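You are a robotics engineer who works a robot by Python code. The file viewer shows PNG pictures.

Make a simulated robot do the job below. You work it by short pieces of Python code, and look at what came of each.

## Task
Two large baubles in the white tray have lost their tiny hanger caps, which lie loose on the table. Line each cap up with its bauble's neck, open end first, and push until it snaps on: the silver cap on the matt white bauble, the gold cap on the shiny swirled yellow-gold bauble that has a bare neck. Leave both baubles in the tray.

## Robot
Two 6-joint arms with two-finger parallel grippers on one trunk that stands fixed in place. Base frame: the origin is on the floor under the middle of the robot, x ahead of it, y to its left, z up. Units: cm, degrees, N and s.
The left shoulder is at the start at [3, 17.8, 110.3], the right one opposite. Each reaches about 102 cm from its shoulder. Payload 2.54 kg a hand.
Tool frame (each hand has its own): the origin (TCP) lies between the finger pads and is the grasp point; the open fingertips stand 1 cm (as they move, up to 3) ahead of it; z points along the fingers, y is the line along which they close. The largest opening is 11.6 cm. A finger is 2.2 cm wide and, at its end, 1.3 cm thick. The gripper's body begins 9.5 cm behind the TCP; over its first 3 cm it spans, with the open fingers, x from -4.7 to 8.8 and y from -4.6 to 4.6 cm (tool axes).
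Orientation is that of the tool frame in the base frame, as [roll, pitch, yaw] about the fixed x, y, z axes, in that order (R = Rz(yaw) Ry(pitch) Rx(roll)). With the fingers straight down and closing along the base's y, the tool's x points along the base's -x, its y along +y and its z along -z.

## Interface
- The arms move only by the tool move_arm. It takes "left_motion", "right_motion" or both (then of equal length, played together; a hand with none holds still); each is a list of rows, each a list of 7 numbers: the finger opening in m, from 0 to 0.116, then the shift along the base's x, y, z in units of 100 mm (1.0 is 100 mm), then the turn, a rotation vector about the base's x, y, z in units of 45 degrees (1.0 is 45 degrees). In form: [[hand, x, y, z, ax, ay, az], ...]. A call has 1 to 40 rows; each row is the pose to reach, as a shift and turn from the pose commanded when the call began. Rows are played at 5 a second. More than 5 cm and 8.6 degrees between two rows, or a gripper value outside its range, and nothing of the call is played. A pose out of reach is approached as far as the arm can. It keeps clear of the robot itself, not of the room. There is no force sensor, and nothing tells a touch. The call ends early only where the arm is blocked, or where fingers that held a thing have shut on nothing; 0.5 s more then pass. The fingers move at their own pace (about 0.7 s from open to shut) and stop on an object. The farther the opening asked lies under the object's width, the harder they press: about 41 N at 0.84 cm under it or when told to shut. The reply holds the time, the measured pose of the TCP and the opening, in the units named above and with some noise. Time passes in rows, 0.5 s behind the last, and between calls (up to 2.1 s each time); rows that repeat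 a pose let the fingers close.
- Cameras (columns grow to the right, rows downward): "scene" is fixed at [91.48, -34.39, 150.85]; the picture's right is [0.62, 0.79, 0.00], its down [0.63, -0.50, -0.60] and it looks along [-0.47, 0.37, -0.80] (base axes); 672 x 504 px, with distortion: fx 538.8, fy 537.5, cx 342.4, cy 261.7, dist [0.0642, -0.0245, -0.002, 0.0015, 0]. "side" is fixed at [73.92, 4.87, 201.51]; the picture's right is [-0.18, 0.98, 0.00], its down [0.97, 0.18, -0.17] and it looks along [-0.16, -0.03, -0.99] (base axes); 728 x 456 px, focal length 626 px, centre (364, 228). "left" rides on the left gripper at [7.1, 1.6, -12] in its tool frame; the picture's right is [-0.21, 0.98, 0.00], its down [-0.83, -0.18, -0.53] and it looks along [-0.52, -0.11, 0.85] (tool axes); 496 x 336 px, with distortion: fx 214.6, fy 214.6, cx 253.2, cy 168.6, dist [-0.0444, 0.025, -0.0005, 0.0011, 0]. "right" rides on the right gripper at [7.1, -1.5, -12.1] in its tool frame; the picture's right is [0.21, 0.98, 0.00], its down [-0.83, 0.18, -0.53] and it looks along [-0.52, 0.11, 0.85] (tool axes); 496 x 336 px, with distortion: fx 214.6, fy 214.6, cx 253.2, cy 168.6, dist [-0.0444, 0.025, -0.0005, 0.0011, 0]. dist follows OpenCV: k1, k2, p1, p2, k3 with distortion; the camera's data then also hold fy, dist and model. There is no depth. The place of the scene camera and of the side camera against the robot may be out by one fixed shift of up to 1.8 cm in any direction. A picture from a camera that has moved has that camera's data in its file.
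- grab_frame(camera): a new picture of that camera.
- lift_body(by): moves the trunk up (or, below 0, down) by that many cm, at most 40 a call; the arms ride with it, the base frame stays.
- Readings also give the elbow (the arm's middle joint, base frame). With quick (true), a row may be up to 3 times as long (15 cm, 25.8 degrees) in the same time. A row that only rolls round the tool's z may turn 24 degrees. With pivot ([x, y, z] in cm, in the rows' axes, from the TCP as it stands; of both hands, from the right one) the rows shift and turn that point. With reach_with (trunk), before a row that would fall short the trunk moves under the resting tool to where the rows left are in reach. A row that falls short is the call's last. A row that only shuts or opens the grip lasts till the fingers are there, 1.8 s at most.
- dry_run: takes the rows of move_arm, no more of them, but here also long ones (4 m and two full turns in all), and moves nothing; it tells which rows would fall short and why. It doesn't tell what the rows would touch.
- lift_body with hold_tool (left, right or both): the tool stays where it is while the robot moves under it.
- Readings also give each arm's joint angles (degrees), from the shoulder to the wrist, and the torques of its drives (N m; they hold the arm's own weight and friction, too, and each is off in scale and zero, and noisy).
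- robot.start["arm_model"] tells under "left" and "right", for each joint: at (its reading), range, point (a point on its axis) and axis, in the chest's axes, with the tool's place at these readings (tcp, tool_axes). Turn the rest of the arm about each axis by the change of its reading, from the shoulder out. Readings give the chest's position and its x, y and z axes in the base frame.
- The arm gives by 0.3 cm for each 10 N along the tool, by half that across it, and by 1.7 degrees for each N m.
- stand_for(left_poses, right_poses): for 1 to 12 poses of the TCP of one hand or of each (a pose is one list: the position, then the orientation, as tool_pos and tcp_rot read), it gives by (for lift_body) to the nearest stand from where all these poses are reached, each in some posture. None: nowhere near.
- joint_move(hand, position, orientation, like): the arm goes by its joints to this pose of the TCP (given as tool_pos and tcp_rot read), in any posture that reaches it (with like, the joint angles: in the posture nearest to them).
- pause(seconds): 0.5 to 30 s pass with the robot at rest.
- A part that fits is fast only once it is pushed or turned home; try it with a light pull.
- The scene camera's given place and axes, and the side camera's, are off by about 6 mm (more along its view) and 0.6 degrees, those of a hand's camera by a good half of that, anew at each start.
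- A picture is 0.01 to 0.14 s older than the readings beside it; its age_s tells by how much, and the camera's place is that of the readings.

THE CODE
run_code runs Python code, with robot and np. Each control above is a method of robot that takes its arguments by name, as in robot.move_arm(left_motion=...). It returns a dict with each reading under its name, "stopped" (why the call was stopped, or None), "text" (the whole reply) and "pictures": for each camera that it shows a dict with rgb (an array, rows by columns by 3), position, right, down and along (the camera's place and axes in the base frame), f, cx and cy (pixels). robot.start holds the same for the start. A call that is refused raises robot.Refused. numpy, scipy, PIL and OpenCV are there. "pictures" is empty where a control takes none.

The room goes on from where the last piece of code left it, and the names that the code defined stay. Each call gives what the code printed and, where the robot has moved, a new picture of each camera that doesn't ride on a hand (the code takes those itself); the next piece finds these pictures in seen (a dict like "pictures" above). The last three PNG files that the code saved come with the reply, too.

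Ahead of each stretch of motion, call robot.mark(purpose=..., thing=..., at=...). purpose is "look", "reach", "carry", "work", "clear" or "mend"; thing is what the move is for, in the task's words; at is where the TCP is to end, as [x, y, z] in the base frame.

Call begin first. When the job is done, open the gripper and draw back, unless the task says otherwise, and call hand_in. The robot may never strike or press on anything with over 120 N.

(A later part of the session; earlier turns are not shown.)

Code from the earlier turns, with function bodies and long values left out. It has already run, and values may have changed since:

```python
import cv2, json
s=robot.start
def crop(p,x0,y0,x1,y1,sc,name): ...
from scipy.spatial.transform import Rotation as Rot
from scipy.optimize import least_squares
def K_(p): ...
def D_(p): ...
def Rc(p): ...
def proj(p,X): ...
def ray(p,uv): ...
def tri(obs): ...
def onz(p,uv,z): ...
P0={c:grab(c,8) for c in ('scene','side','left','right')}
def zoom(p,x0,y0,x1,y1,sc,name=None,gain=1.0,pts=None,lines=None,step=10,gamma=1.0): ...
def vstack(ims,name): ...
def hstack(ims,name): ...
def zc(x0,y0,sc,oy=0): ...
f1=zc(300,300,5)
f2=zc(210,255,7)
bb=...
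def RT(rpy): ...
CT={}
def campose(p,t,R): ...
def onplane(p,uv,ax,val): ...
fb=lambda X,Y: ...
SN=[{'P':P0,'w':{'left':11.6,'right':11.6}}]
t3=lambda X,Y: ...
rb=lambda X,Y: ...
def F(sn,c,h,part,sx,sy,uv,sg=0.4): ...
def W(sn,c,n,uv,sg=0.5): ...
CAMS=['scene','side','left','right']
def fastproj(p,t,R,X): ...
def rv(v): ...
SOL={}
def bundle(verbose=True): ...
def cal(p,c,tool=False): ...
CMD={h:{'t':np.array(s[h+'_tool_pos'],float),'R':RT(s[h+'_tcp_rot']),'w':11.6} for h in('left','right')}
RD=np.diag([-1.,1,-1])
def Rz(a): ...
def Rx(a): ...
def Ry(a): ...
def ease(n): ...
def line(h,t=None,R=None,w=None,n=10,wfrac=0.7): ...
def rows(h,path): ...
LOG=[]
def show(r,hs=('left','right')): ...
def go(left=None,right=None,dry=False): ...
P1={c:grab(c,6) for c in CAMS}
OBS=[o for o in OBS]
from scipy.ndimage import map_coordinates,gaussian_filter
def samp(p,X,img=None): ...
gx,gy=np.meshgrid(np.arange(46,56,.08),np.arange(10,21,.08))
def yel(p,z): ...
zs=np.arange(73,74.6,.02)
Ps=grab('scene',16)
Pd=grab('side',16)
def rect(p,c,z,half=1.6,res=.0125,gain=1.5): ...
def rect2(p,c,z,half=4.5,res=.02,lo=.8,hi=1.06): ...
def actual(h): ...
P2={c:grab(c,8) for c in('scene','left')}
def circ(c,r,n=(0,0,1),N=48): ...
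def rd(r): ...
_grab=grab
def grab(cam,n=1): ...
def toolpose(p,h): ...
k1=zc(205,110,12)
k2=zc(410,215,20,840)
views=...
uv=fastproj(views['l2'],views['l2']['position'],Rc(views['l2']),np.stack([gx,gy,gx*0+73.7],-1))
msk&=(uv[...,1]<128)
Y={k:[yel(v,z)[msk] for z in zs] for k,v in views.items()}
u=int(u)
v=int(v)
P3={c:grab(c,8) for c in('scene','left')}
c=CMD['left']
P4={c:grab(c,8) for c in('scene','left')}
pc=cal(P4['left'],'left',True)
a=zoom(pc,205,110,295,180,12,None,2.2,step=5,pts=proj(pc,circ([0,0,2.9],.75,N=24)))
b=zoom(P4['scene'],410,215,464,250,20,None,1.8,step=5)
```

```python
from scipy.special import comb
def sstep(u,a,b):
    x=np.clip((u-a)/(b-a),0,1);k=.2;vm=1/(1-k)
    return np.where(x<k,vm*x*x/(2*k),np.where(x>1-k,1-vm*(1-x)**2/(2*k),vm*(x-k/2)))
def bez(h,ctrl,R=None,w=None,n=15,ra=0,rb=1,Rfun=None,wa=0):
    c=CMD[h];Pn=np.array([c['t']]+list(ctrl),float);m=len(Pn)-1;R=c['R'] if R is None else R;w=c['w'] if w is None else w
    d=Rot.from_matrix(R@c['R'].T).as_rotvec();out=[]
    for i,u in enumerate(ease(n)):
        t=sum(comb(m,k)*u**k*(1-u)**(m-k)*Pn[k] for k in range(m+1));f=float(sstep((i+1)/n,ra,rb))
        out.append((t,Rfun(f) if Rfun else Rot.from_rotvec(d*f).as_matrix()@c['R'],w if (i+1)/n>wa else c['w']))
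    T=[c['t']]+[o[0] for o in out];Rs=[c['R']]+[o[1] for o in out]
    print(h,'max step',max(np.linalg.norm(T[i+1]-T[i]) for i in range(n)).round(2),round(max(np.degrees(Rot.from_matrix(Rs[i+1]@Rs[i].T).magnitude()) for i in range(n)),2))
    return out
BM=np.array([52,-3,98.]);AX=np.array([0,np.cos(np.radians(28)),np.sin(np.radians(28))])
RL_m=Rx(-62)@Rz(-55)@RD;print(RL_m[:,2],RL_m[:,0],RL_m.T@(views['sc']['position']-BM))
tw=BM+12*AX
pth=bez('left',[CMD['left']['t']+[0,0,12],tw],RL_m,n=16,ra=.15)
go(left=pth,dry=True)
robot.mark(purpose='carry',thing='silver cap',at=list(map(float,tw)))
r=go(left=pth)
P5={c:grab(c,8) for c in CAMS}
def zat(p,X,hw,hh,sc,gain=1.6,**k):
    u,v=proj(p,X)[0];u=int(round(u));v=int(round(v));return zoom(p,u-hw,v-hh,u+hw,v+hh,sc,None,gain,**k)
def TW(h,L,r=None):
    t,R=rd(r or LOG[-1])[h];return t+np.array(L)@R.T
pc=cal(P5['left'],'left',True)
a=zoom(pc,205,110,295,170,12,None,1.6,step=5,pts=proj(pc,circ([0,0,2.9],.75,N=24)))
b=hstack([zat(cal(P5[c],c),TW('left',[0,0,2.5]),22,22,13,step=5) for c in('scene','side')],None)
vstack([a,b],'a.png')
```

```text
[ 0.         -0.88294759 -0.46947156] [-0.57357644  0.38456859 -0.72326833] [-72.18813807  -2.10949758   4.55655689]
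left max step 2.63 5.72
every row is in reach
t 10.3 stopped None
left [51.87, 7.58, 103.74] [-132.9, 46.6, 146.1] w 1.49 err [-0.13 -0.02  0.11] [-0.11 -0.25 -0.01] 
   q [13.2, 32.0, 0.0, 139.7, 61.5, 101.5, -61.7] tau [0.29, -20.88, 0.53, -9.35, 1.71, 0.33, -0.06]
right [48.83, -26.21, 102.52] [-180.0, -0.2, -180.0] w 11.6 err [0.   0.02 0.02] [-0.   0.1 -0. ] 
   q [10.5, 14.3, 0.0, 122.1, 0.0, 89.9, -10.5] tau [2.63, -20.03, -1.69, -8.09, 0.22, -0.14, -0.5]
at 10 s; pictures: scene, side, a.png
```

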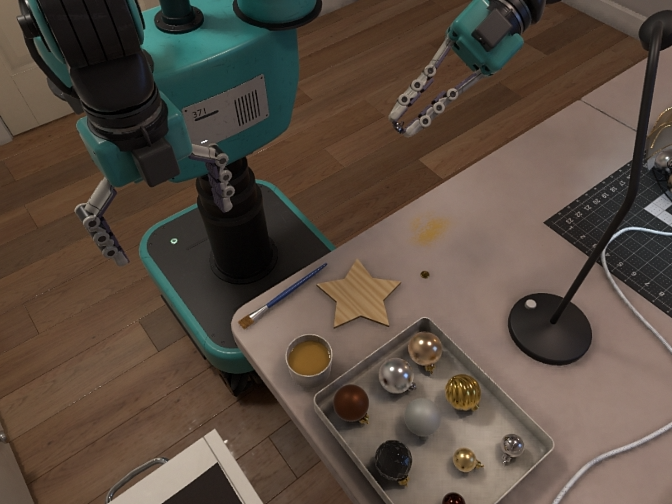

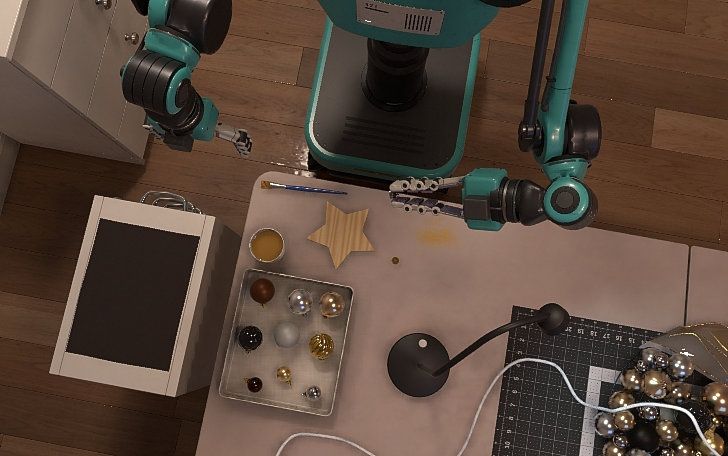

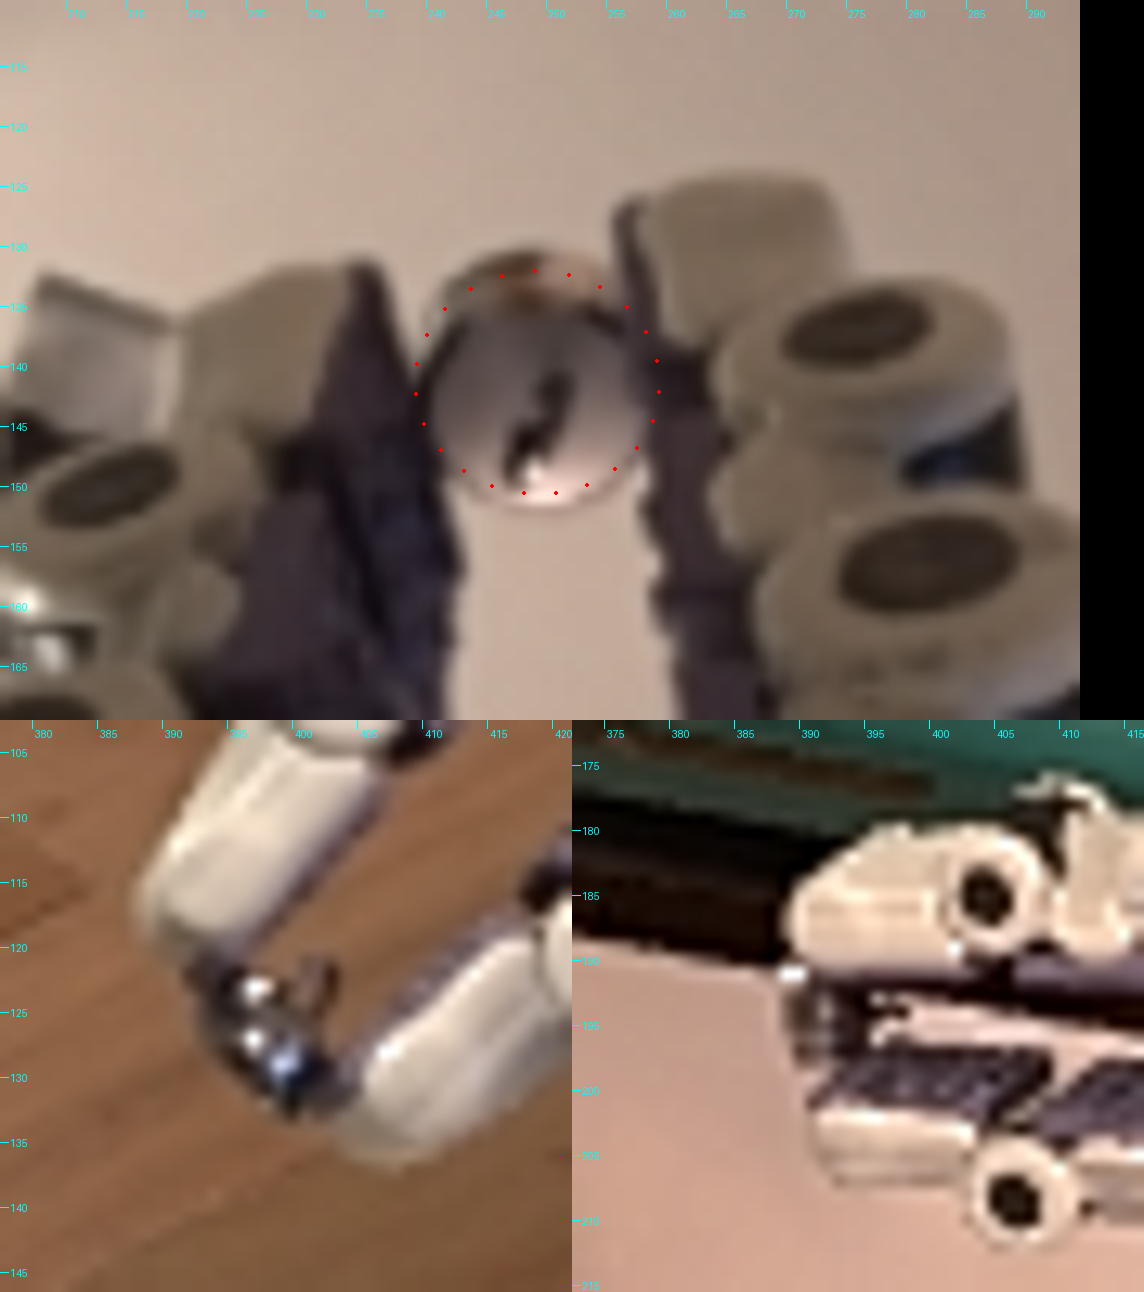

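```python
BA={n:(SOL[('w',n)].copy(),2.52 if n not in('sg','ss') else 1.5) for n in bb}
for n in BA: BA[n][0][2]=74.22+BA[n][1]
sc,sd=views['sc'],views['sd']
cor=[tri([(sc,np.array(f1(*a))),(sd,np.array(f2(*b)))]) for a,b in [((625,88),(995,232)),((72,490),(258,102)),((1270,718),(840,1120))]]
for c_ in cor: print(c_)
zr=np.mean([c_[0][2] for c_ in cor])
for uv in [(985,400),(950,600),(915,780),(880,980)]: print(onz(sd,np.array(f2(*uv)),zr))
def finger_pts(w,zt=2.9):
    L=[]
    for sy in(-1,1):
        for x in np.linspace(-1.15,1.15,7):
            for z in np.arange(0,8.4,.2):
                th=1.3
                for hz in(2.59,5.04,7.46):
                    if abs(z-hz)<.9: th=max(th,1.3+np.sqrt(.81-(z-hz)**2))
                for y in np.linspace(0,th,5): L.append([x,sy*(w/2+y),zt-z])
    return np.array(L)
for name in('white','swirl'):
    print(name)
    for psi in range(-70,75,10):
        R=Rz(psi)@RD;t=BA[name][0]-R@[0,0,1.7];X=t+finger_pts(6.0)@R.T
        cl={n:(np.linalg.norm(X-c_,axis=1).min()-r_).round(2) for n,(c_,r_) in BA.items() if n!=name}
        k=sorted(cl,key=cl.get)[:2];print(psi,[(q,float(cl[q])) for q in k],'ymax below rim',X[X[:,2]<zr+.1,1].max().round(2))
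# neck directions
def neckdir(p,uv,c,L):
    d=ray(p,np.array(uv));o=p['position']-c;b=d@o;q=b*b-(o@o-L*L)
    return [(o+d*(-b+sg*np.sqrt(max(q,0))))/L for sg in(1,-1)]
print(neckdir(sc,(475,408.5),SOL[('w','swirl')],3.05))
def azel(az,el): return np.array([np.cos(np.radians(el))*np.cos(np.radians(az)),np.cos(np.radians(el))*np.sin(np.radians(az)),np.sin(np.radians(el))])
pz=cal(Ps,'scene')
def enh(p,x0,y0,x1,y1,sc,lo,hi,**k):
    q=dict(p);q['rgbf']=np.clip((p['rgbf']-lo)/(hi-lo)*255,0,255);return zoom(q,x0,y0,x1,y1,sc,**k)
a=enh(pz,400,415,445,455,16,40,130,step=5,pts=[proj(pz,SOL[('w','white')]+3.05*azel(az,-43))[0] for az in(-60,-40,-20,0,20)])
b=enh(Pd,265,320,310,360,16,60,150,step=5)
hstack([a,b],'a.png')
```

```text
(array([66.23704215,  0.52749316, 77.2534587 ]), [array([-0.3, -0.1]), array([0.1, 0.2])])
(array([ 66.32522979, -20.50649263,  77.43613203]), [array([0.1, 0. ]), array([-0. , -0.1])])
(array([90.53675992,  0.74233853, 77.11651639]), [array([0.2, 0.1]), array([-0. , -0.1])])
[70.82592686  1.08066886 77.26870237]
[76.3796765   1.13090585 77.26870237]
[81.32586887  1.08110933 77.26870237]
[86.72695489  1.13065092 77.26870237]
white
-70 [('silverb', 0.17), ('sg', 1.44)] ymax below rim -7.63
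-60 [('silverb', 0.93), ('sg', 1.59)] ymax below rim -6.97
-50 [('swirl', 1.23), ('silverb', 1.68)] ymax below rim -6.41
-40 [('swirl', 0.46), ('black', 2.15)] ymax below rim -5.97
-30 [('swirl', -0.16), ('black', 1.4)] ymax below rim -5.66
-20 [('swirl', -0.44), ('black', 0.62)] ymax below rim -5.49
-10 [('swirl', -0.33), ('black', -0.03)] ymax below rim -5.47
0 [('black', -0.39), ('swirl', -0.37)] ymax below rim -5.6
10 [('swirl', -0.39), ('black', -0.3)] ymax below rim -5.47
20 [('black', -0.31), ('swirl', 0.05)] ymax below rim -5.49
30 [('black', -0.38), ('swirl', 0.75)] ymax below rim -5.66
40 [('black', -0.02), ('silverb', 0.84)] ymax below rim -5.97
50 [('silverb', 0.09), ('black', 0.64)] ymax below rim -6.41
60 [('silverb', -0.44), ('black', 1.43)] ymax below rim -6.97
70 [('silverb', -0.53), ('sg', 1.67)] ymax below rim -7.63
swirl
-70 [('rose', 0.86), ('silverb', 1.94)] ymax below rim -0.62
-60 [('rose', 1.41), ('silverb', 1.96)] ymax below rim 0.05
-50 [('white', 1.23), ('silverb', 2.02)] ymax below rim 0.61
-40 [('white', 0.46), ('silverb', 1.91)] ymax below rim 1.05
-30 [('white', -0.16), ('silverb', 2.1)] ymax below rim 1.36
-20 [('white', -0.44), ('silverb', 2.59)] ymax below rim 1.52
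-10 [('white', -0.33), ('silverb', 3.28)] ymax below rim 1.54
0 [('white', -0.37), ('silverb', 4.08)] ymax below rim 1.42
10 [('white', -0.39), ('sg', 3.6)] ymax below rim 1.54
20 [('white', 0.05), ('sg', 3.07)] ymax below rim 1.52
30 [('white', 0.75), ('sg', 2.79)] ymax below rim 1.36
40 [('white', 1.53), ('rose', 2.44)] ymax below rim 1.05
50 [('rose', 1.66), ('white', 2.25)] ymax below rim 0.61
60 [('rose', 1.02), ('sg', 2.77)] ymax below rim 0.05
70 [('rose', 0.67), ('sg', 2.96)] ymax below rim -0.62
[array([ 0.81482452,  0.11888201, -0.56738705]), array([ 0.93636476, -0.24035069,  0.25583701])]
at 10 s; pictures: a.png
```

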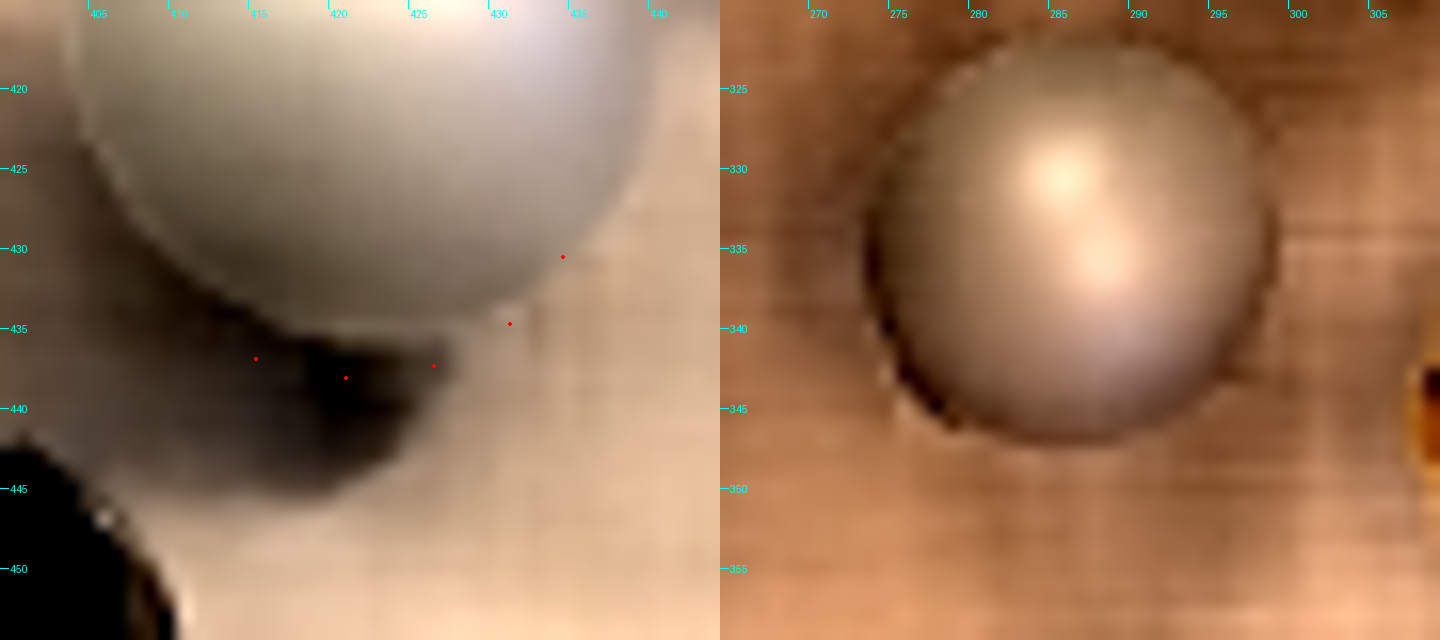

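```python
RR_g=Rz(-48)@RD
Bw=BA['white'][0];tg=Bw+[0,0,1.7]
pth=bez('right',[tg+[0,0,17],tg+[0,0,6]],RR_g,6.0,n=14,rb=.85)
d=go(right=pth+[(tg,RR_g,6.0)],dry=True)
if 'every row' in d['text']:
    robot.mark(purpose='reach',thing='matt white bauble',at=list(map(float,tg)))
    r=go(right=pth)
    P6={c:grab(c,8) for c in CAMS}
    pc=cal(P6['right'],'right')
    def sil(p,c,R,N=48):
        v=c-p['position'];D=np.linalg.norm(v);return circ(c-v*(R/D)**2,R*np.sqrt(1-(R/D)**2),v,N)
    zoom(pc,120,30,390,250,5,'a.png',1.6,pts=np.concatenate([proj(pc,sil(pc,*BA[n])) for n in BA]))
    zat(cal(P6['scene'],'scene'),Bw+[0,0,4],70,70,8).save('b.png')
```

```text
right max step 5.19 5.04
every row is in reach
Traceback (most recent call last):
  File "code20", line 8, in <module>
    r=go(right=pth)
  File "code8", line 31, in go
    r=robot.move_arm(**kw);LOG.append(r)
Refused: row 4 steps farther than a row can; nothing moved
at 10 s; pictures: scene, side
```

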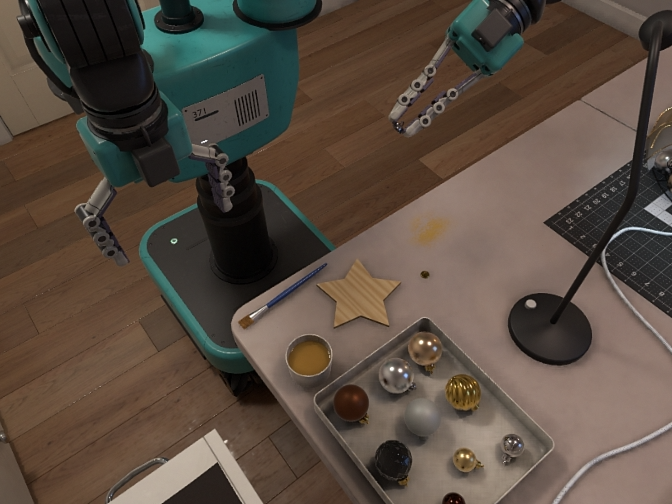

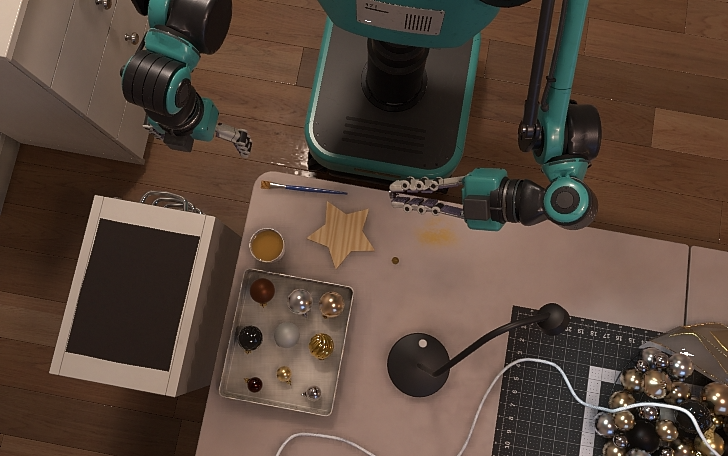

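```python
pth=bez('right',[tg+[-4,-2,17],tg+[0,0,6]],RR_g,6.0,n=17,rb=.85)
robot.mark(purpose='reach',thing='matt white bauble',at=list(map(float,tg)))
r=go(right=pth)
P6={c:grab(c,8) for c in CAMS}
pc=cal(P6['right'],'right')
def sil(p,c,R,N=48):
    v=c-p['position'];D=np.linalg.norm(v);return circ(c-v*(R/D)**2,R*np.sqrt(1-(R/D)**2),v,N)
zoom(pc,120,30,390,250,5,'a.png',1.6,pts=np.concatenate([proj(pc,sil(pc,*BA[n])) for n in BA]))
zat(cal(P6['scene'],'scene'),Bw+[0,0,4],70,70,8).save('b.png')
```

```text
right max step 3.9 4.15
t 14.8 stopped None
left [51.87, 7.62, 103.75] [-132.9, 46.6, 146.1] w 1.49 err [-0.13  0.02  0.12] [-0.11 -0.25 -0.01] 
   q [13.3, 31.8, 0.0, 139.7, 61.6, 101.5, -61.8] tau [-0.05, -21.08, 0.48, -9.78, 1.66, 0.11, -0.04]
right [77.3, -10.31, 84.56] [-179.9, 0.1, 131.9] w 5.95 err [-0.08  0.02  0.12] [-0.14  0.01 -0.1 ] 
   q [-5.8, 72.4, 0.0, 110.7, -0.1, 89.8, 53.9] tau [2.48, -39.94, -1.64, -8.65, 0.26, -0.22, -0.51]
at 15 s; pictures: scene, side, a.png, b.png
```

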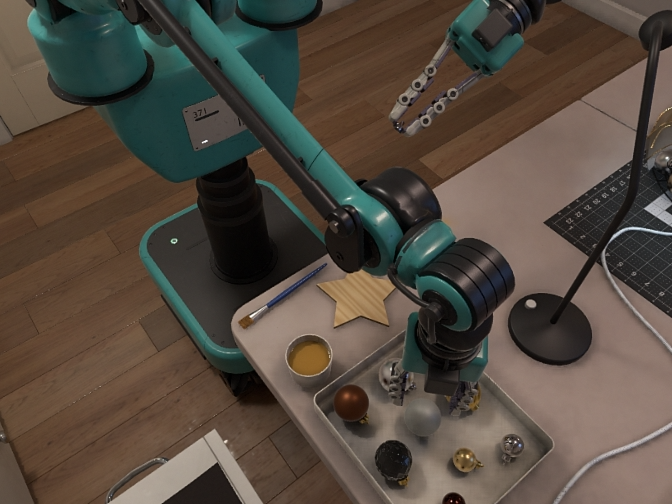

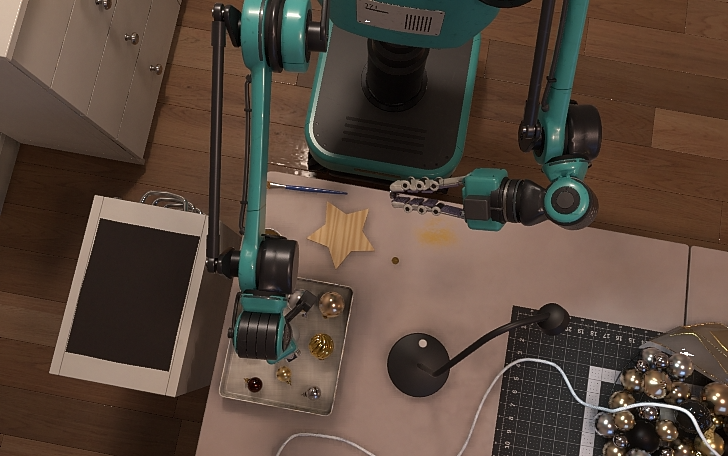

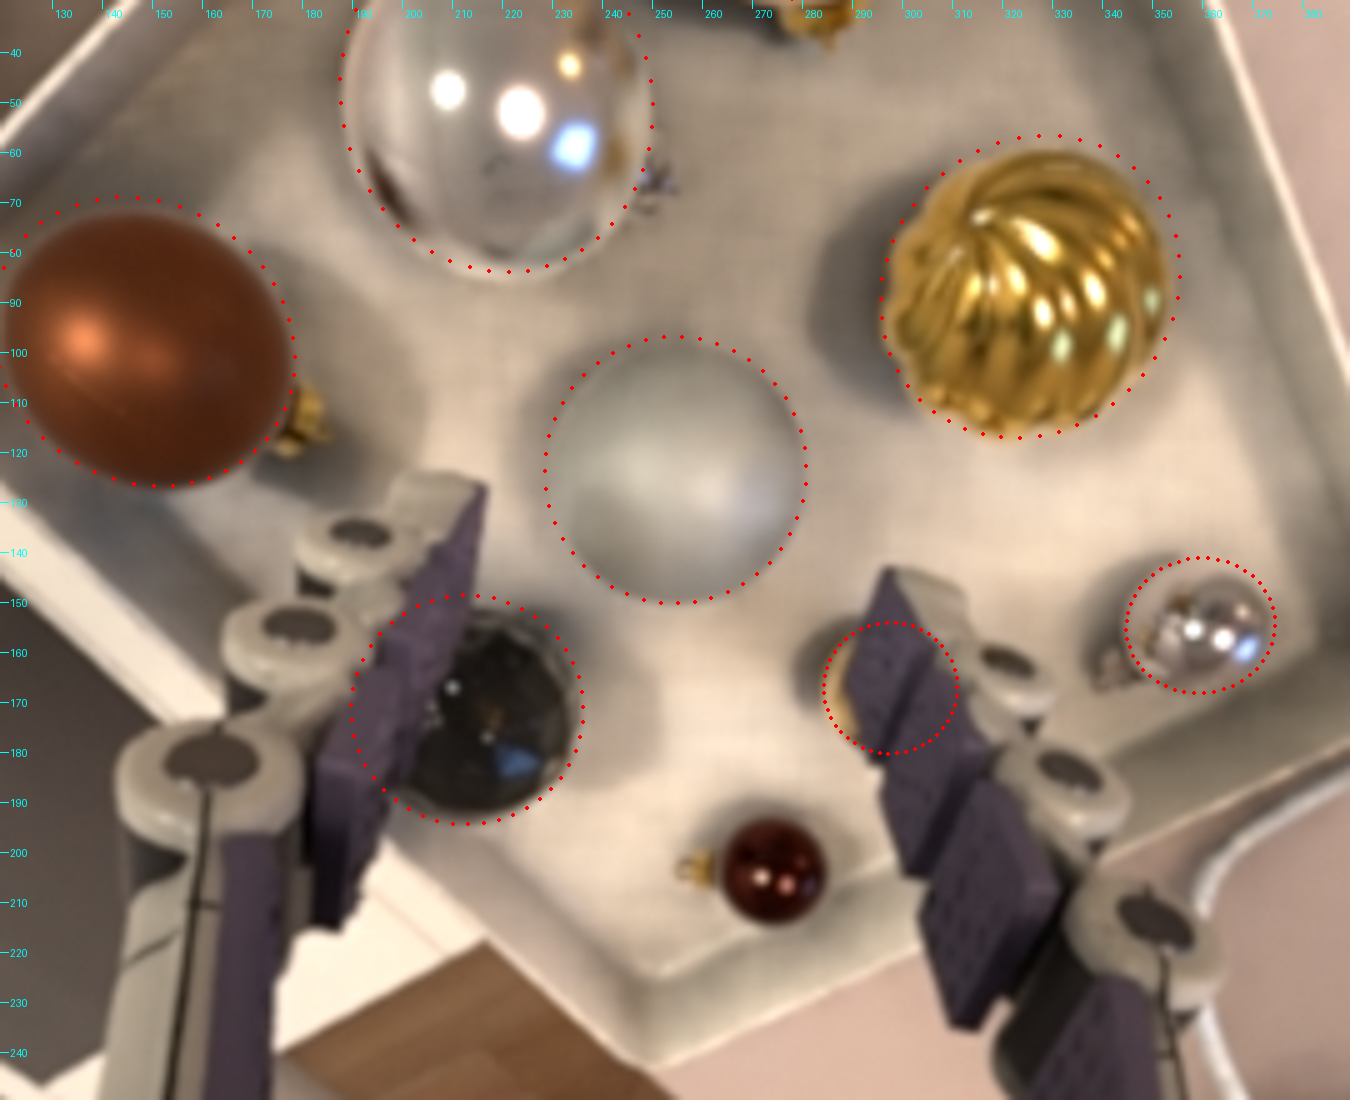

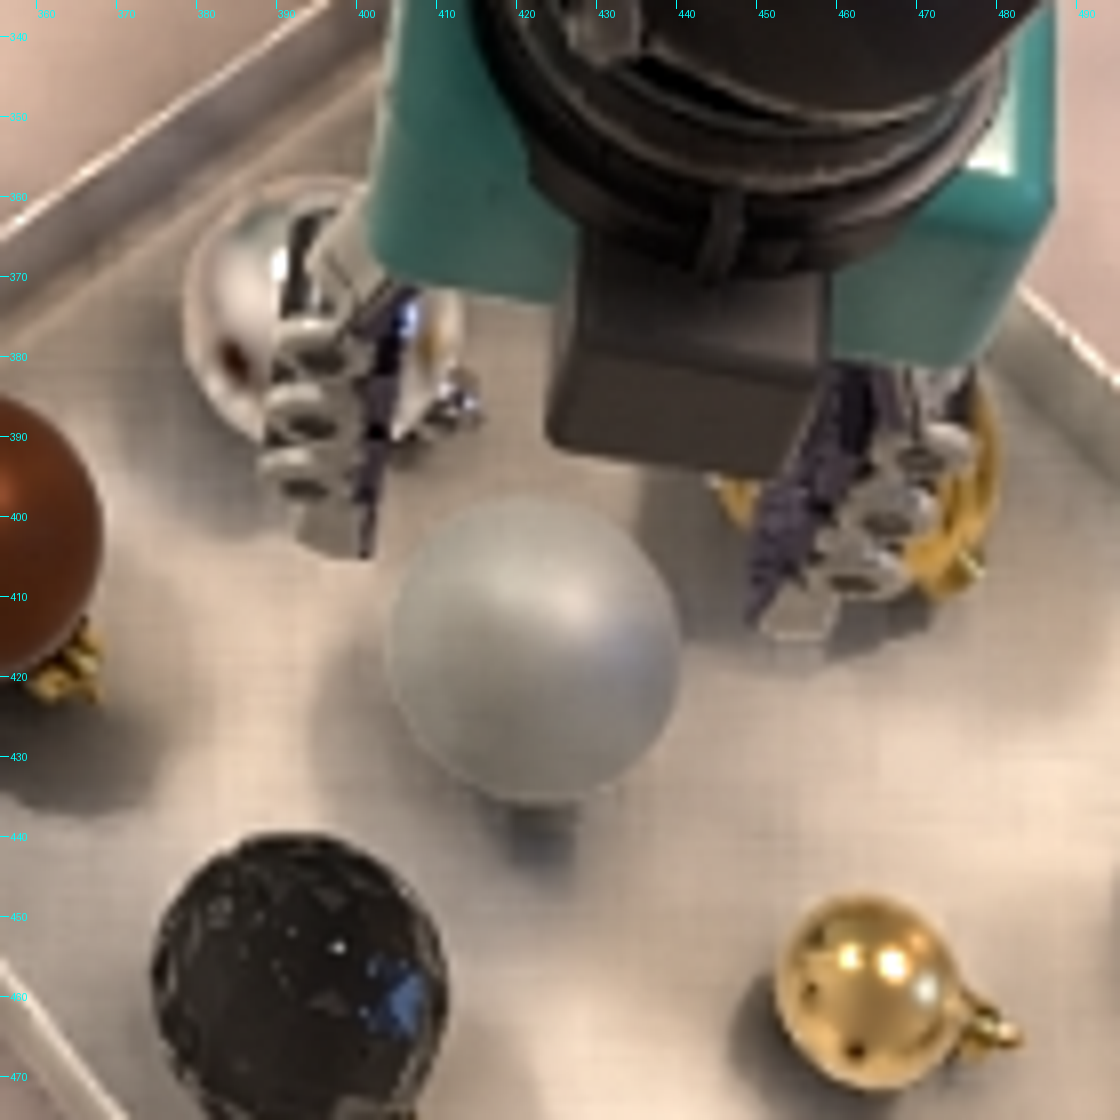

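```python
SN.append({'P':P6,'w':{'left':1.49,'right':5.95}})
m1=zc(120,30,5)
u,v=proj(cal(P6['scene'],'scene'),Bw+[0,0,4])[0];m2=zc(int(round(u))-70,int(round(v))-70,8)
for part,sy,uv in [(3,-1,m1(360,533)),(2,-1,m1(299,625)),(1,-1,m1(212,762)),(3,1,m1(1008,662)),(2,1,m1(1070,771)),(1,1,m1(1156,922)),('tip',-1,m1(491,483)),('tip',1,m1(881,564))]: F(3,'right','right',part,1,sy,uv)
for part,sy,uv in [(3,-1,m2(305,484)),(2,-1,m2(311,420)),(1,-1,m2(318,356)),(3,1,m2(852,580)),(2,1,m2(887,519)),(1,1,m2(921,457))]: F(3,'scene','right',part,-1,sy,uv,.4)
def edgefit(p,c,R,N=90,rng=3.0,keep=None,fixR=False):
    # silhouette edge points of a sphere
    uv0=proj(p,c)[0];S=proj(p,sil(p,c,R,N+1))[:-1];out=[]
    ts=np.arange(-rng,rng+.01,.1)
    for q in S:
        n=(q-uv0)/np.linalg.norm(q-uv0);tn=np.array([-n[1],n[0]])
        if keep is not None and not keep(q): continue
        prof=0
        for o in(-1,0,1):
            L=q+o*tn*.7+ts[:,None]*n
            prof=prof+np.stack([cv2.remap(p['rgbf'][...,k].astype(np.float32),L[:,0].astype(np.float32)[None],L[:,1].astype(np.float32)[None],cv2.INTER_CUBIC)[0] for k in range(3)],-1)/3
        g=np.linalg.norm(gaussian_filter(prof,(5,0),order=(1,0),mode='nearest'),axis=1)*10;i=np.argmax(g)
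        if 4<i<len(ts)-5 and g[i]>2: out.append(q+ts[i]*n)
    return np.array(out)
def conefit(p,E):
    d=ray(p,E);a=d.mean(0)
    def f(x):
        v=ray(p,x[:2]);return (np.arccos(np.clip(d@v,-1,1))-x[2])*p['f']
    x0=np.r_[E.mean(0),np.arccos(d@a/np.linalg.norm(a)).mean()]
    r=least_squares(f,x0,loss='soft_l1',f_scale=.5,diff_step=1e-4);r=least_squares(f,r.x,loss='cauchy',f_scale=.25,diff_step=1e-4)
    return r.x[:2],r.x[2],np.median(np.abs(f(r.x)))
for n in('white','brown','swirl'):
    for sn,c in((0,'scene'),(0,'side'),(3,'right')):
        p=cal(SN[sn]['P'][c],c);E=edgefit(p,SOL[('w',n)],2.5);uv,al,e=conefit(p,E)
        print(n,c,uv.round(2),proj(p,SOL[('w',n)])[0].round(2),'R',(np.sin(al)*np.linalg.norm(SOL[('w',n)]-p['position'])).round(3),len(E),round(e,2))
        OBS=[o for o in OBS if not(o[0]==sn and o[1]==c and o[2]==('w',n))];W(sn,c,n,uv,.3)
bundle()
vstack([zat(cal(P6[c],c),TW('left',[0,0,-1]),50,35,10,step=5,pts=proj(cal(P6[c],c),TW('left',[[-1.14,sy*(.745+1.3),2.9-z] for sy in(-1,1) for z in(2.59,5.04,7.46)]))) for c in('scene','side')],'a.png')
```

```text
white scene [421.97 416.53] [421.94 416.72] R 2.493 90 0.21
white side [286.44 334.73] [286.34 334.58] R 2.496 90 0.17
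white right [255.  124.8] [254.57 124.16] R 2.486 89 0.1
brown scene [350.73 402.61] [350.51 402.61] R 2.475 90 0.15
brown side [261.91 290.37] [262.08 290.05] R 2.42 88 0.08
brown right [150.33 100.28] [150.26  98.56] R 2.42 76 0.2
swirl scene [462.34 391.58] [462.54 391.89] R 2.441 90 0.25
swirl side [321.1  345.41] [321.01 345.53] R 2.409 89 0.24
swirl right [323.43  88.78] [324.04  87.88] R 2.411 87 0.3
shift [ 0.34 -0.77 -1.32] [0.41 0.39 0.49]
scene [-0.13  0.26  0.2  -0.27 -0.1  -0.06] [0.35 0.37 0.53 0.08 0.08 0.05]
side [ 0.09  0.01 -0.05 -0.07  0.1  -0.01] [0.37 0.37 0.5  0.21 0.22 0.11]
left [-0.62  0.07  0.44  0.44  0.02  0.4 ] [0.03 0.02 0.1  0.1  0.08 0.06]
right [ 0.09  0.07 -0.14  0.19  0.15 -0.03] [0.03 0.02 0.1  0.1  0.08 0.05]
geo [1.07 1.14 1.31 2.59 5.04 7.46] [0.02 0.02 0.01 0.04 0.04 0.04]
('w', 'sA') [49.42 -7.92 74.36] [0.05 0.05 0.11]
('T', 0, 'left') [ 0.02  0.01  0.01  0.03 -0.1   0.03] [0.03 0.03 0.03 0.06 0.08 0.07]
('T', 0, 'right') [ 0.03 -0.02 -0.    0.   -0.04  0.03] [0.03 0.03 0.03 0.07 0.07 0.07]
('w', 'silver') [55.03 14.95 73.98] [0.04 0.04 0.12]
('w', 'gold') [58.97  7.96 73.97] [0.05 0.06 0.12]
('w', 'brush') [47.18 -3.98 74.48] [0.08 0.08 0.18]
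('zt', 11.6) [0.95] [0.09]
('w', 'silverb') [70.61 -9.07 76.64] [0.08 0.08 0.26]
('w', 'rose') [70.05 -2.88 76.83] [0.08 0.09 0.25]
('w', 'black') [ 79.25 -17.22  76.47] [0.06 0.07 0.2 ]
('w', 'sg') [84.8  -9.53 75.56] [0.06 0.07 0.18]
('w', 'ss') [87.37 -3.11 75.71] [0.06 0.1  0.27]
('w', 'brown') [ 69.84 -16.8   76.67] [0.04 0.04 0.12]
('w', 'swirl') [78.23 -3.35 76.64] [0.04 0.04 0.13]
('w', 'mat') [63.66 32.65 74.04] [0.1  0.12 0.17]
('T', 1, 'left') [-0.02 -0.01  0.02  0.02 -0.01  0.01] [0.02 0.02 0.03 0.07 0.08 0.07]
('zt', 3.0) [2.93] [0.1]
('T', 2, 'left') [ 0.    0.01 -0.03  0.02  0.02  0.  ] [0.03 0.03 0.03 0.08 0.08 0.08]
('zt', 2.5) [2.96] [0.11]
('T', 3, 'right') [-0.04  0.02  0.01 -0.04  0.01  0.01] [0.03 0.03 0.03 0.08 0.08 0.08]
('zt', 6.0) [2.76] [0.1]
('w', 'white') [ 77.42 -10.32  76.73] [0.04 0.04 0.13]
rms 0.8036370016572753
  out (0, 'scene', ('f', 'left', 3, -1, -1)) [-0.4  1.2]
  out (0, 'left', ('f', 'left', 3, 1, 1)) [ 0.9 -0.5]
  out (0, 'left', ('f', 'left', 1, 1, 1)) [-1.2  0.5]
  out (0, 'right', ('f', 'right', 3, 1, -1)) [-0.9 -0.6]
  out (1, 'left', ('f', 'left', 1, 1, -1)) [0.9 0.2]
  out (1, 'left', ('f', 'left', 3, 1, 1)) [ 1.2 -0.4]
  out (1, 'left', ('f', 'left', 1, 1, 1)) [-1.1  0.1]
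  out (3, 'right', ('f', 'right', 1, 1, 1)) [-1.2  0.3]
  out (3, 'scene', ('f', 'right', 1, -1, -1)) [ 1. -0.]
at 15 s; pictures: a.png
```

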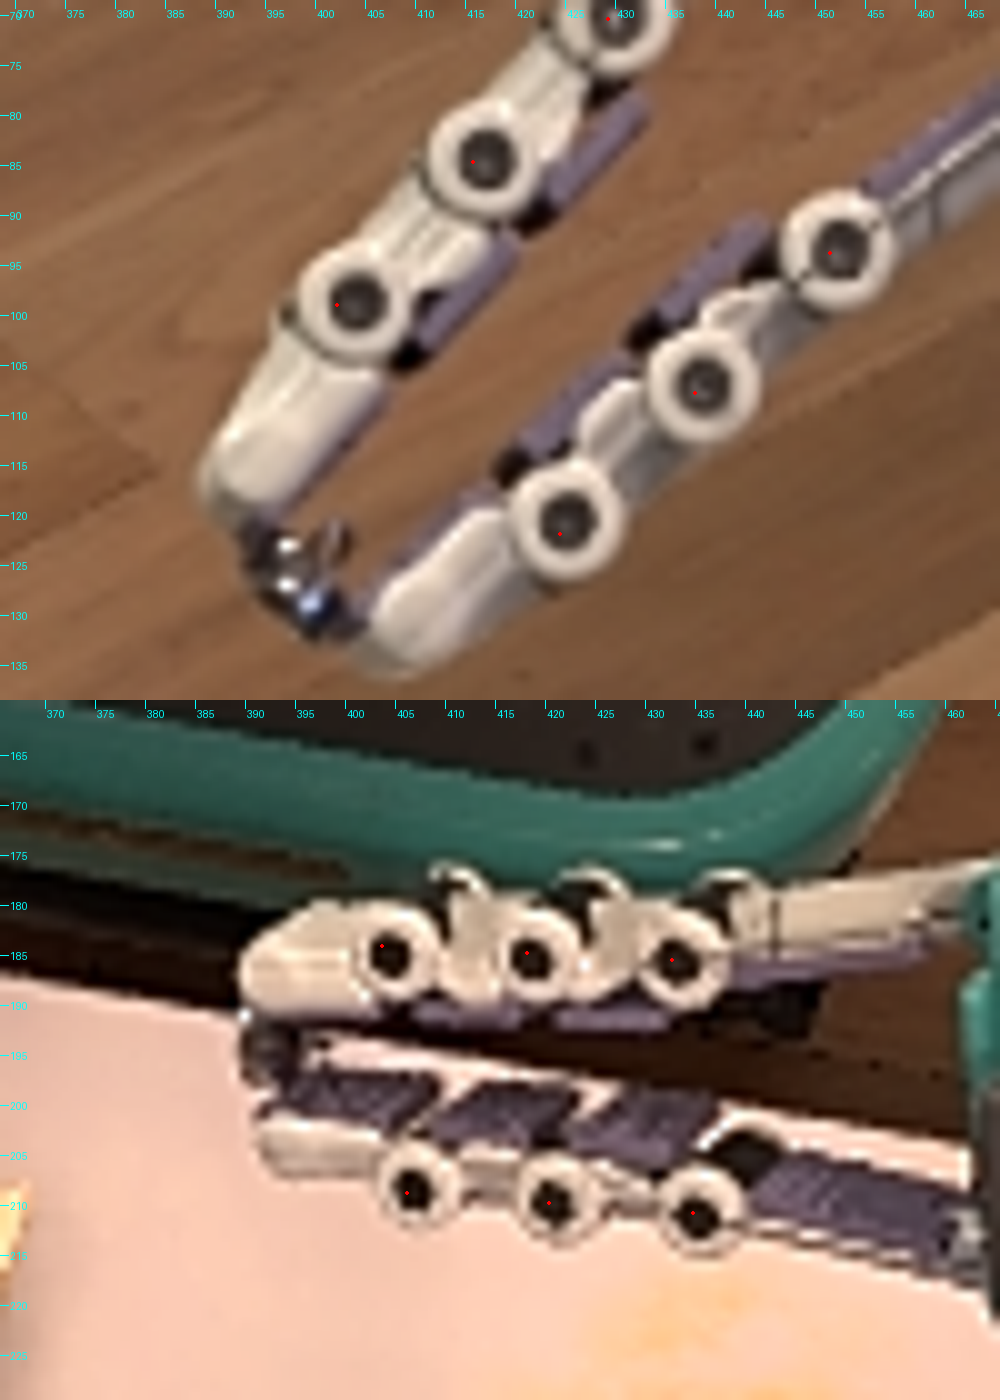

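```python
def OFF(h): return np.array(LOG[-1][h+'_tool_pos'])-CMD[h]['t']
Bw=SOL[('w','white')].copy();tg=Bw+[0,0,1.7]
offR=np.array([-0.11,0.03,0.12])
pth=line('right',tg-offR,None,6.0,6)
pth+= [pth[-1],(pth[-1][0],pth[-1][1],4.4)]
r=go(right=pth)
P7={c:grab(c,8) for c in('scene','right')}
pc=cal(P7['right'],'right')
zoom(pc,150,70,370,250,5,'a.png',1.6,pts=proj(pc,sil(pc,Bw,2.49)))
pc=cal(P7['scene'],'scene')
zat(pc,Bw,60,50,9,pts=proj(pc,sil(pc,Bw,2.49,24))).save('b.png')
```

```text
t 16.9 stopped None
left [51.88, 7.63, 103.74] [-132.9, 46.6, 146.1] w 1.49 err [-0.12  0.03  0.11] [-0.11 -0.25 -0.01] 
   q [13.3, 31.8, 0.0, 139.7, 61.5, 101.5, -61.8] tau [-0.02, -20.99, 0.68, -9.59, 1.64, 0.23, 0.0]
right [77.49, -10.32, 78.45] [-179.8, 0.1, 131.9] w 4.94 err [-0.04  0.03  0.14] [-0.21  0.08 -0.1 ] 
   q [-5.8, 79.5, 0.0, 114.2, -0.2, 89.9, 53.9] tau [2.45, -39.78, -1.82, -8.55, 0.23, -0.11, -0.48]
at 17 s; pictures: scene, side, a.png, b.png
```

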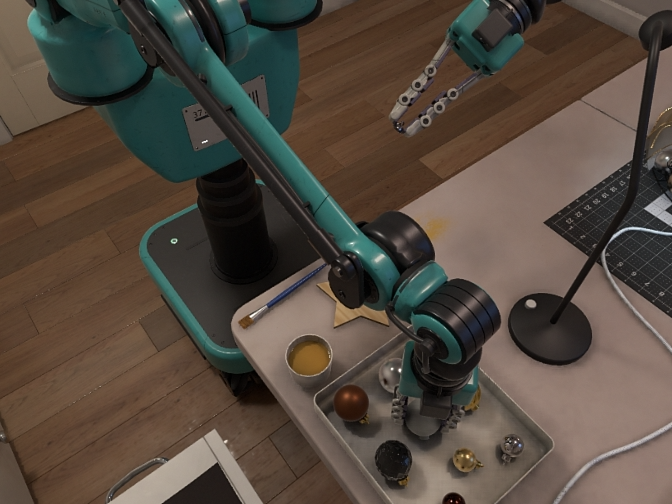

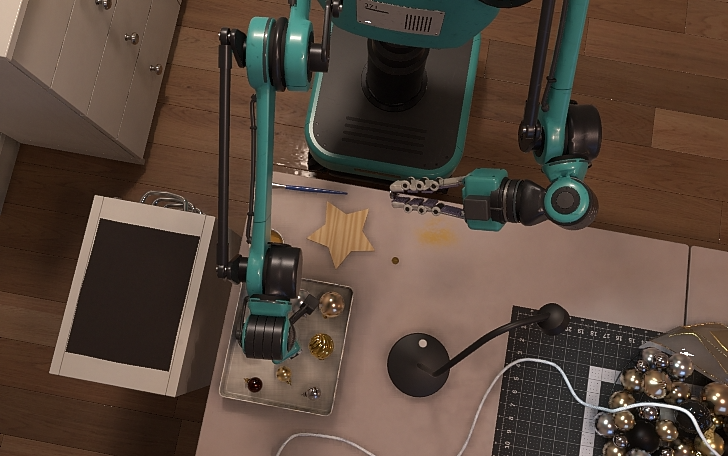

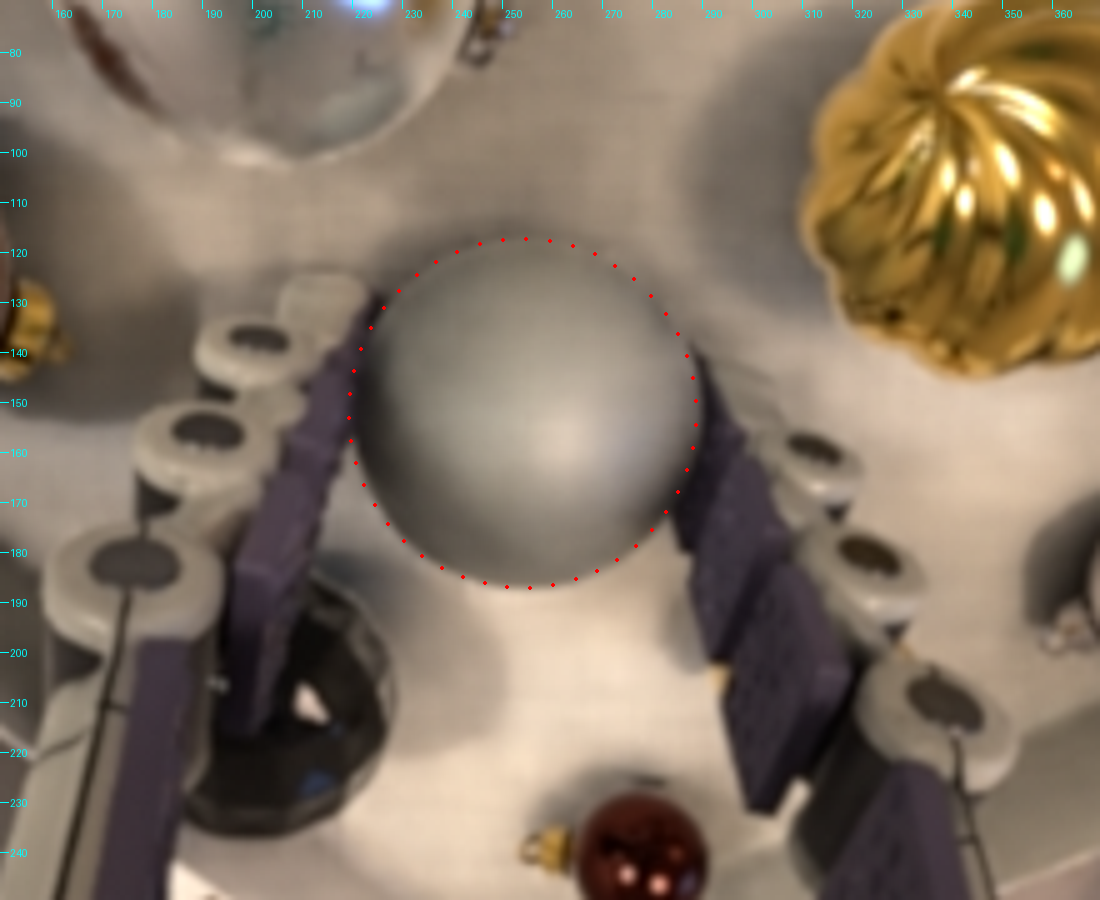

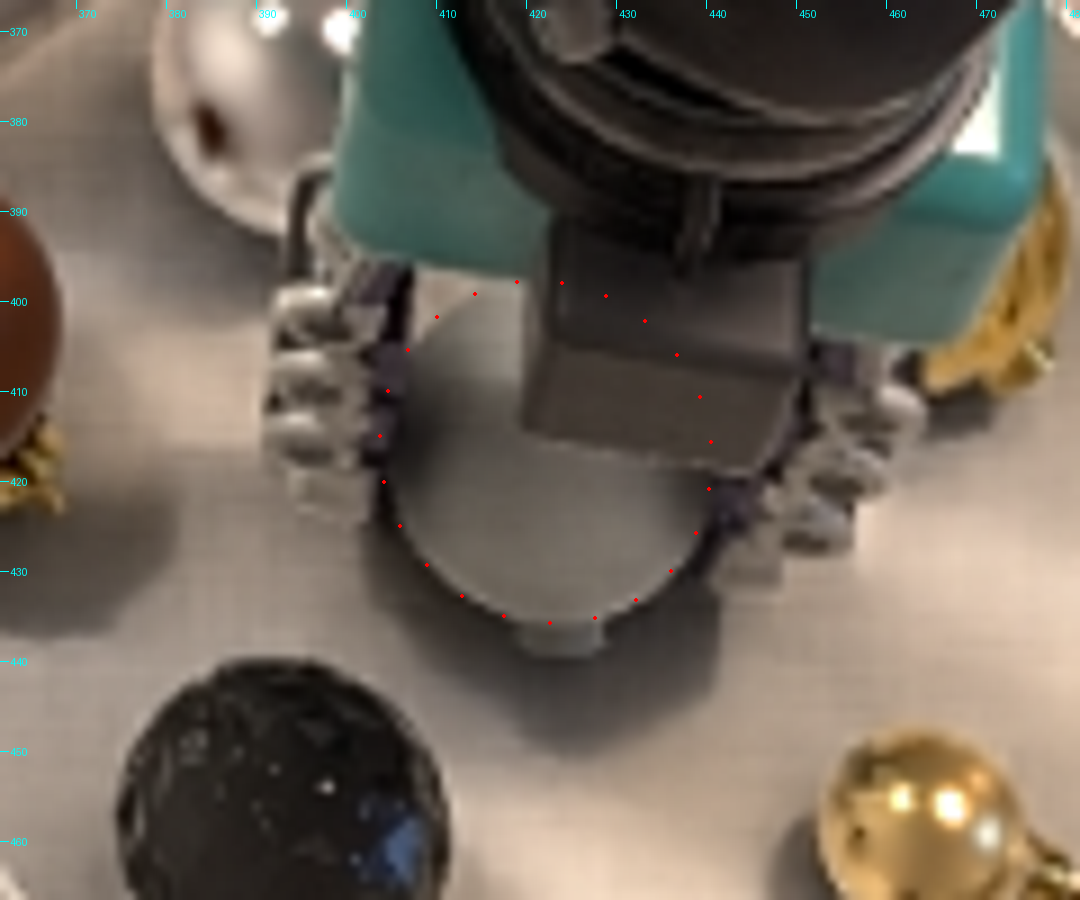

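```python
print(neckdir(cal(P7['scene'],'scene'),(423.8,438.7),Bw,3.05))
nW=azel(-31,-39);tR,RR=rd(LOG[-1])['right'];n_tool=RR.T@nW;b_tool=RR.T@(Bw-tR);print(n_tool,b_tool)
def frame2(a,b):
    a=a/np.linalg.norm(a);c=np.cross(a,b);c/=np.linalg.norm(c);return np.c_[a,np.cross(c,a),c]
def matR(n_tool,ax,phi):
    dn=np.array([0,0,-1.]);dn-=ax*(ax@dn);dn/=np.linalg.norm(dn);fx=np.cross(dn,ax);fx*=np.sign(fx[0])
    return frame2(ax,np.cos(np.radians(phi))*dn+np.sin(np.radians(phi))*fx)@frame2(n_tool,np.array([0,0,1.])).T
for phi in(0,20,40,60):
    R=matR(n_tool,AX,phi);print(phi,R[:,2].round(2),np.degrees(Rot.from_matrix(R@RR.T).as_rotvec()).round(0),np.degrees(Rot.from_matrix(R@RR.T).magnitude()).round(0),(R.T@(sc['position']-BM)).round(0),(R.T@(sd['position']-BM)).round(0))
def hand_pts(w):
    L=[finger_pts(w)[::7]]
    L.append(np.array([[x,y,z] for x in np.linspace(-5,9.5,7) for y in np.linspace(-4.8,4.8,5) for z in(-9.5,-12,-15)]))
    L.append(np.array([[6*np.cos(a),6*np.sin(a),z] for a in np.linspace(0,6.28,12) for z in(-19,-24.5,-30)]))
    return np.concatenate(L)
from scipy.spatial import cKDTree
RR_m=matR(n_tool,AX,25);tm=BM-RR_m@b_tool-offR
pth=bez('right',[CMD['right']['t']+[0,0,20],tm+[6,-12,0],tm],RR_m,n=30,ra=.16)
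Lp=cKDTree(TW('left',hand_pts(1.5)))
for t,R,w in pth:
    X=t+hand_pts(5)@R.T;print(t.round(1),R[:,2].round(2),'minz',X[:,2].min().round(1),'toLeft',Lp.query(X)[0].min().round(1),'toBaubles',min(np.linalg.norm(X-c_,axis=1).min()-r_ for n,(c_,r_) in BA.items() if n!='white').round(1))
d=go(right=pth,dry=True)
```

```text
[array([ 0.66845615, -0.42372244, -0.61124928]), array([ 0.77588444, -0.62988293,  0.03536706])]
[-0.74169118  0.23071212  0.62981435] [ 0.05030858 -0.04323398  1.71983906]
0 [ 0.    0.92 -0.39] [ 40. -69. 105.] 131.0 [-45. -28. -50.] [-99.   8. -33.]
20 [ 0.27  0.9  -0.35] [ 17. -81. 105.] 134.0 [-40. -48. -36.] [-100.  -22.  -23.]
40 [ 0.5   0.84 -0.23] [ -6. -91. 103.] 138.0 [-30. -63. -19.] [-93. -47.  -6.]
60 [ 0.67  0.74 -0.05] [ -30. -100.   99.] 143.0 [-16. -71.   0.] [-80. -65.  15.]
right max step 1.98 6.69
[ 77.5 -10.3  78.5] [ 0.  0. -1.] minz 75.6 toLeft 20.1 toBaubles 1.3
[ 77.5 -10.4  79. ] [ 0.  0. -1.] minz 76.1 toLeft 19.8 toBaubles 1.4
[ 77.5 -10.4  79.9] [ 0.  0. -1.] minz 77.0 toLeft 19.5 toBaubles 1.4
[ 77.4 -10.4  81. ] [ 0.  0. -1.] minz 78.1 toLeft 19.0 toBaubles 1.7
[ 77.2 -10.4  82.4] [ 0.  0. -1.] minz 79.5 toLeft 18.5 toBaubles 2.5
[ 76.9 -10.5  84.1] [ 0.01  0.   -1.  ] minz 81.1 toLeft 17.9 toBaubles 3.7
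[ 76.4 -10.7  85.8] [ 0.03  0.01 -1.  ] minz 82.8 toLeft 17.4 toBaubles 4.9
[ 75.6 -10.8  87.7] [ 0.07  0.01 -1.  ] minz 84.6 toLeft 16.7 toBaubles 6.2
[ 74.7 -11.   89.3] [ 0.12  0.03 -0.99] minz 86.1 toLeft 15.7 toBaubles 7.6
[ 73.6 -11.3  90.8] [ 0.19  0.05 -0.98] minz 87.4 toLeft 14.3 toBaubles 8.8
[ 72.4 -11.5  92.1] [ 0.25  0.08 -0.96] minz 88.6 toLeft 13.0 toBaubles 9.8
[ 71.1 -11.6  93.3] [ 0.31  0.12 -0.94] minz 89.7 toLeft 12.2 toBaubles 10.7
[ 69.7 -11.8  94.3] [ 0.37  0.16 -0.92] minz 90.6 toLeft 11.9 toBaubles 11.6
[ 68.3 -11.9  95.2] [ 0.42  0.2  -0.89] minz 91.4 toLeft 12.2 toBaubles 12.5
[ 66.8 -11.9  95.9] [ 0.46  0.25 -0.85] minz 92.1 toLeft 12.8 toBaubles 13.3
[ 65.2 -11.9  96.5] [ 0.5   0.3  -0.81] minz 92.7 toLeft 13.9 toBaubles 14.1
[ 63.7 -11.8  97. ] [ 0.53  0.36 -0.77] minz 93.3 toLeft 15.0 toBaubles 14.9
[ 62.1 -11.6  97.4] [ 0.54  0.41 -0.73] minz 93.8 toLeft 14.6 toBaubles 15.8
[ 60.5 -11.3  97.8] [ 0.56  0.47 -0.69] minz 94.2 toLeft 13.9 toBaubles 16.6
[ 59.  -10.8  98. ] [ 0.56  0.53 -0.64] minz 94.6 toLeft 12.9 toBaubles 17.5
[ 57.6 -10.3  98.2] [ 0.55  0.58 -0.59] minz 94.9 toLeft 11.9 toBaubles 18.5
[56.2 -9.5 98.3] [ 0.54  0.64 -0.55] minz 94.9 toLeft 10.9 toBaubles 19.2
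[54.9 -8.7 98.4] [ 0.52  0.69 -0.5 ] minz 94.4 toLeft 9.9 toBaubles 19.9
[53.9 -7.8 98.5] [ 0.49  0.74 -0.46] minz 93.9 toLeft 9.1 toBaubles 20.5
[53.1 -6.9 98.5] [ 0.45  0.79 -0.42] minz 93.6 toLeft 8.5 toBaubles 21.2
[52.4 -6.1 98.5] [ 0.41  0.83 -0.38] minz 93.3 toLeft 8.0 toBaubles 21.5
[52.  -5.4 98.5] [ 0.38  0.85 -0.36] minz 92.8 toLeft 7.6 toBaubles 21.8
[51.7 -4.9 98.5] [ 0.35  0.87 -0.34] minz 92.4 toLeft 7.3 toBaubles 21.4
[51.6 -4.6 98.5] [ 0.33  0.88 -0.33] minz 92.2 toLeft 7.1 toBaubles 21.2
[51.5 -4.5 98.5] [ 0.33  0.89 -0.33] minz 92.2 toLeft 7.1 toBaubles 21.1
every row is in reach
at 17 s; pictures: scene, side
```

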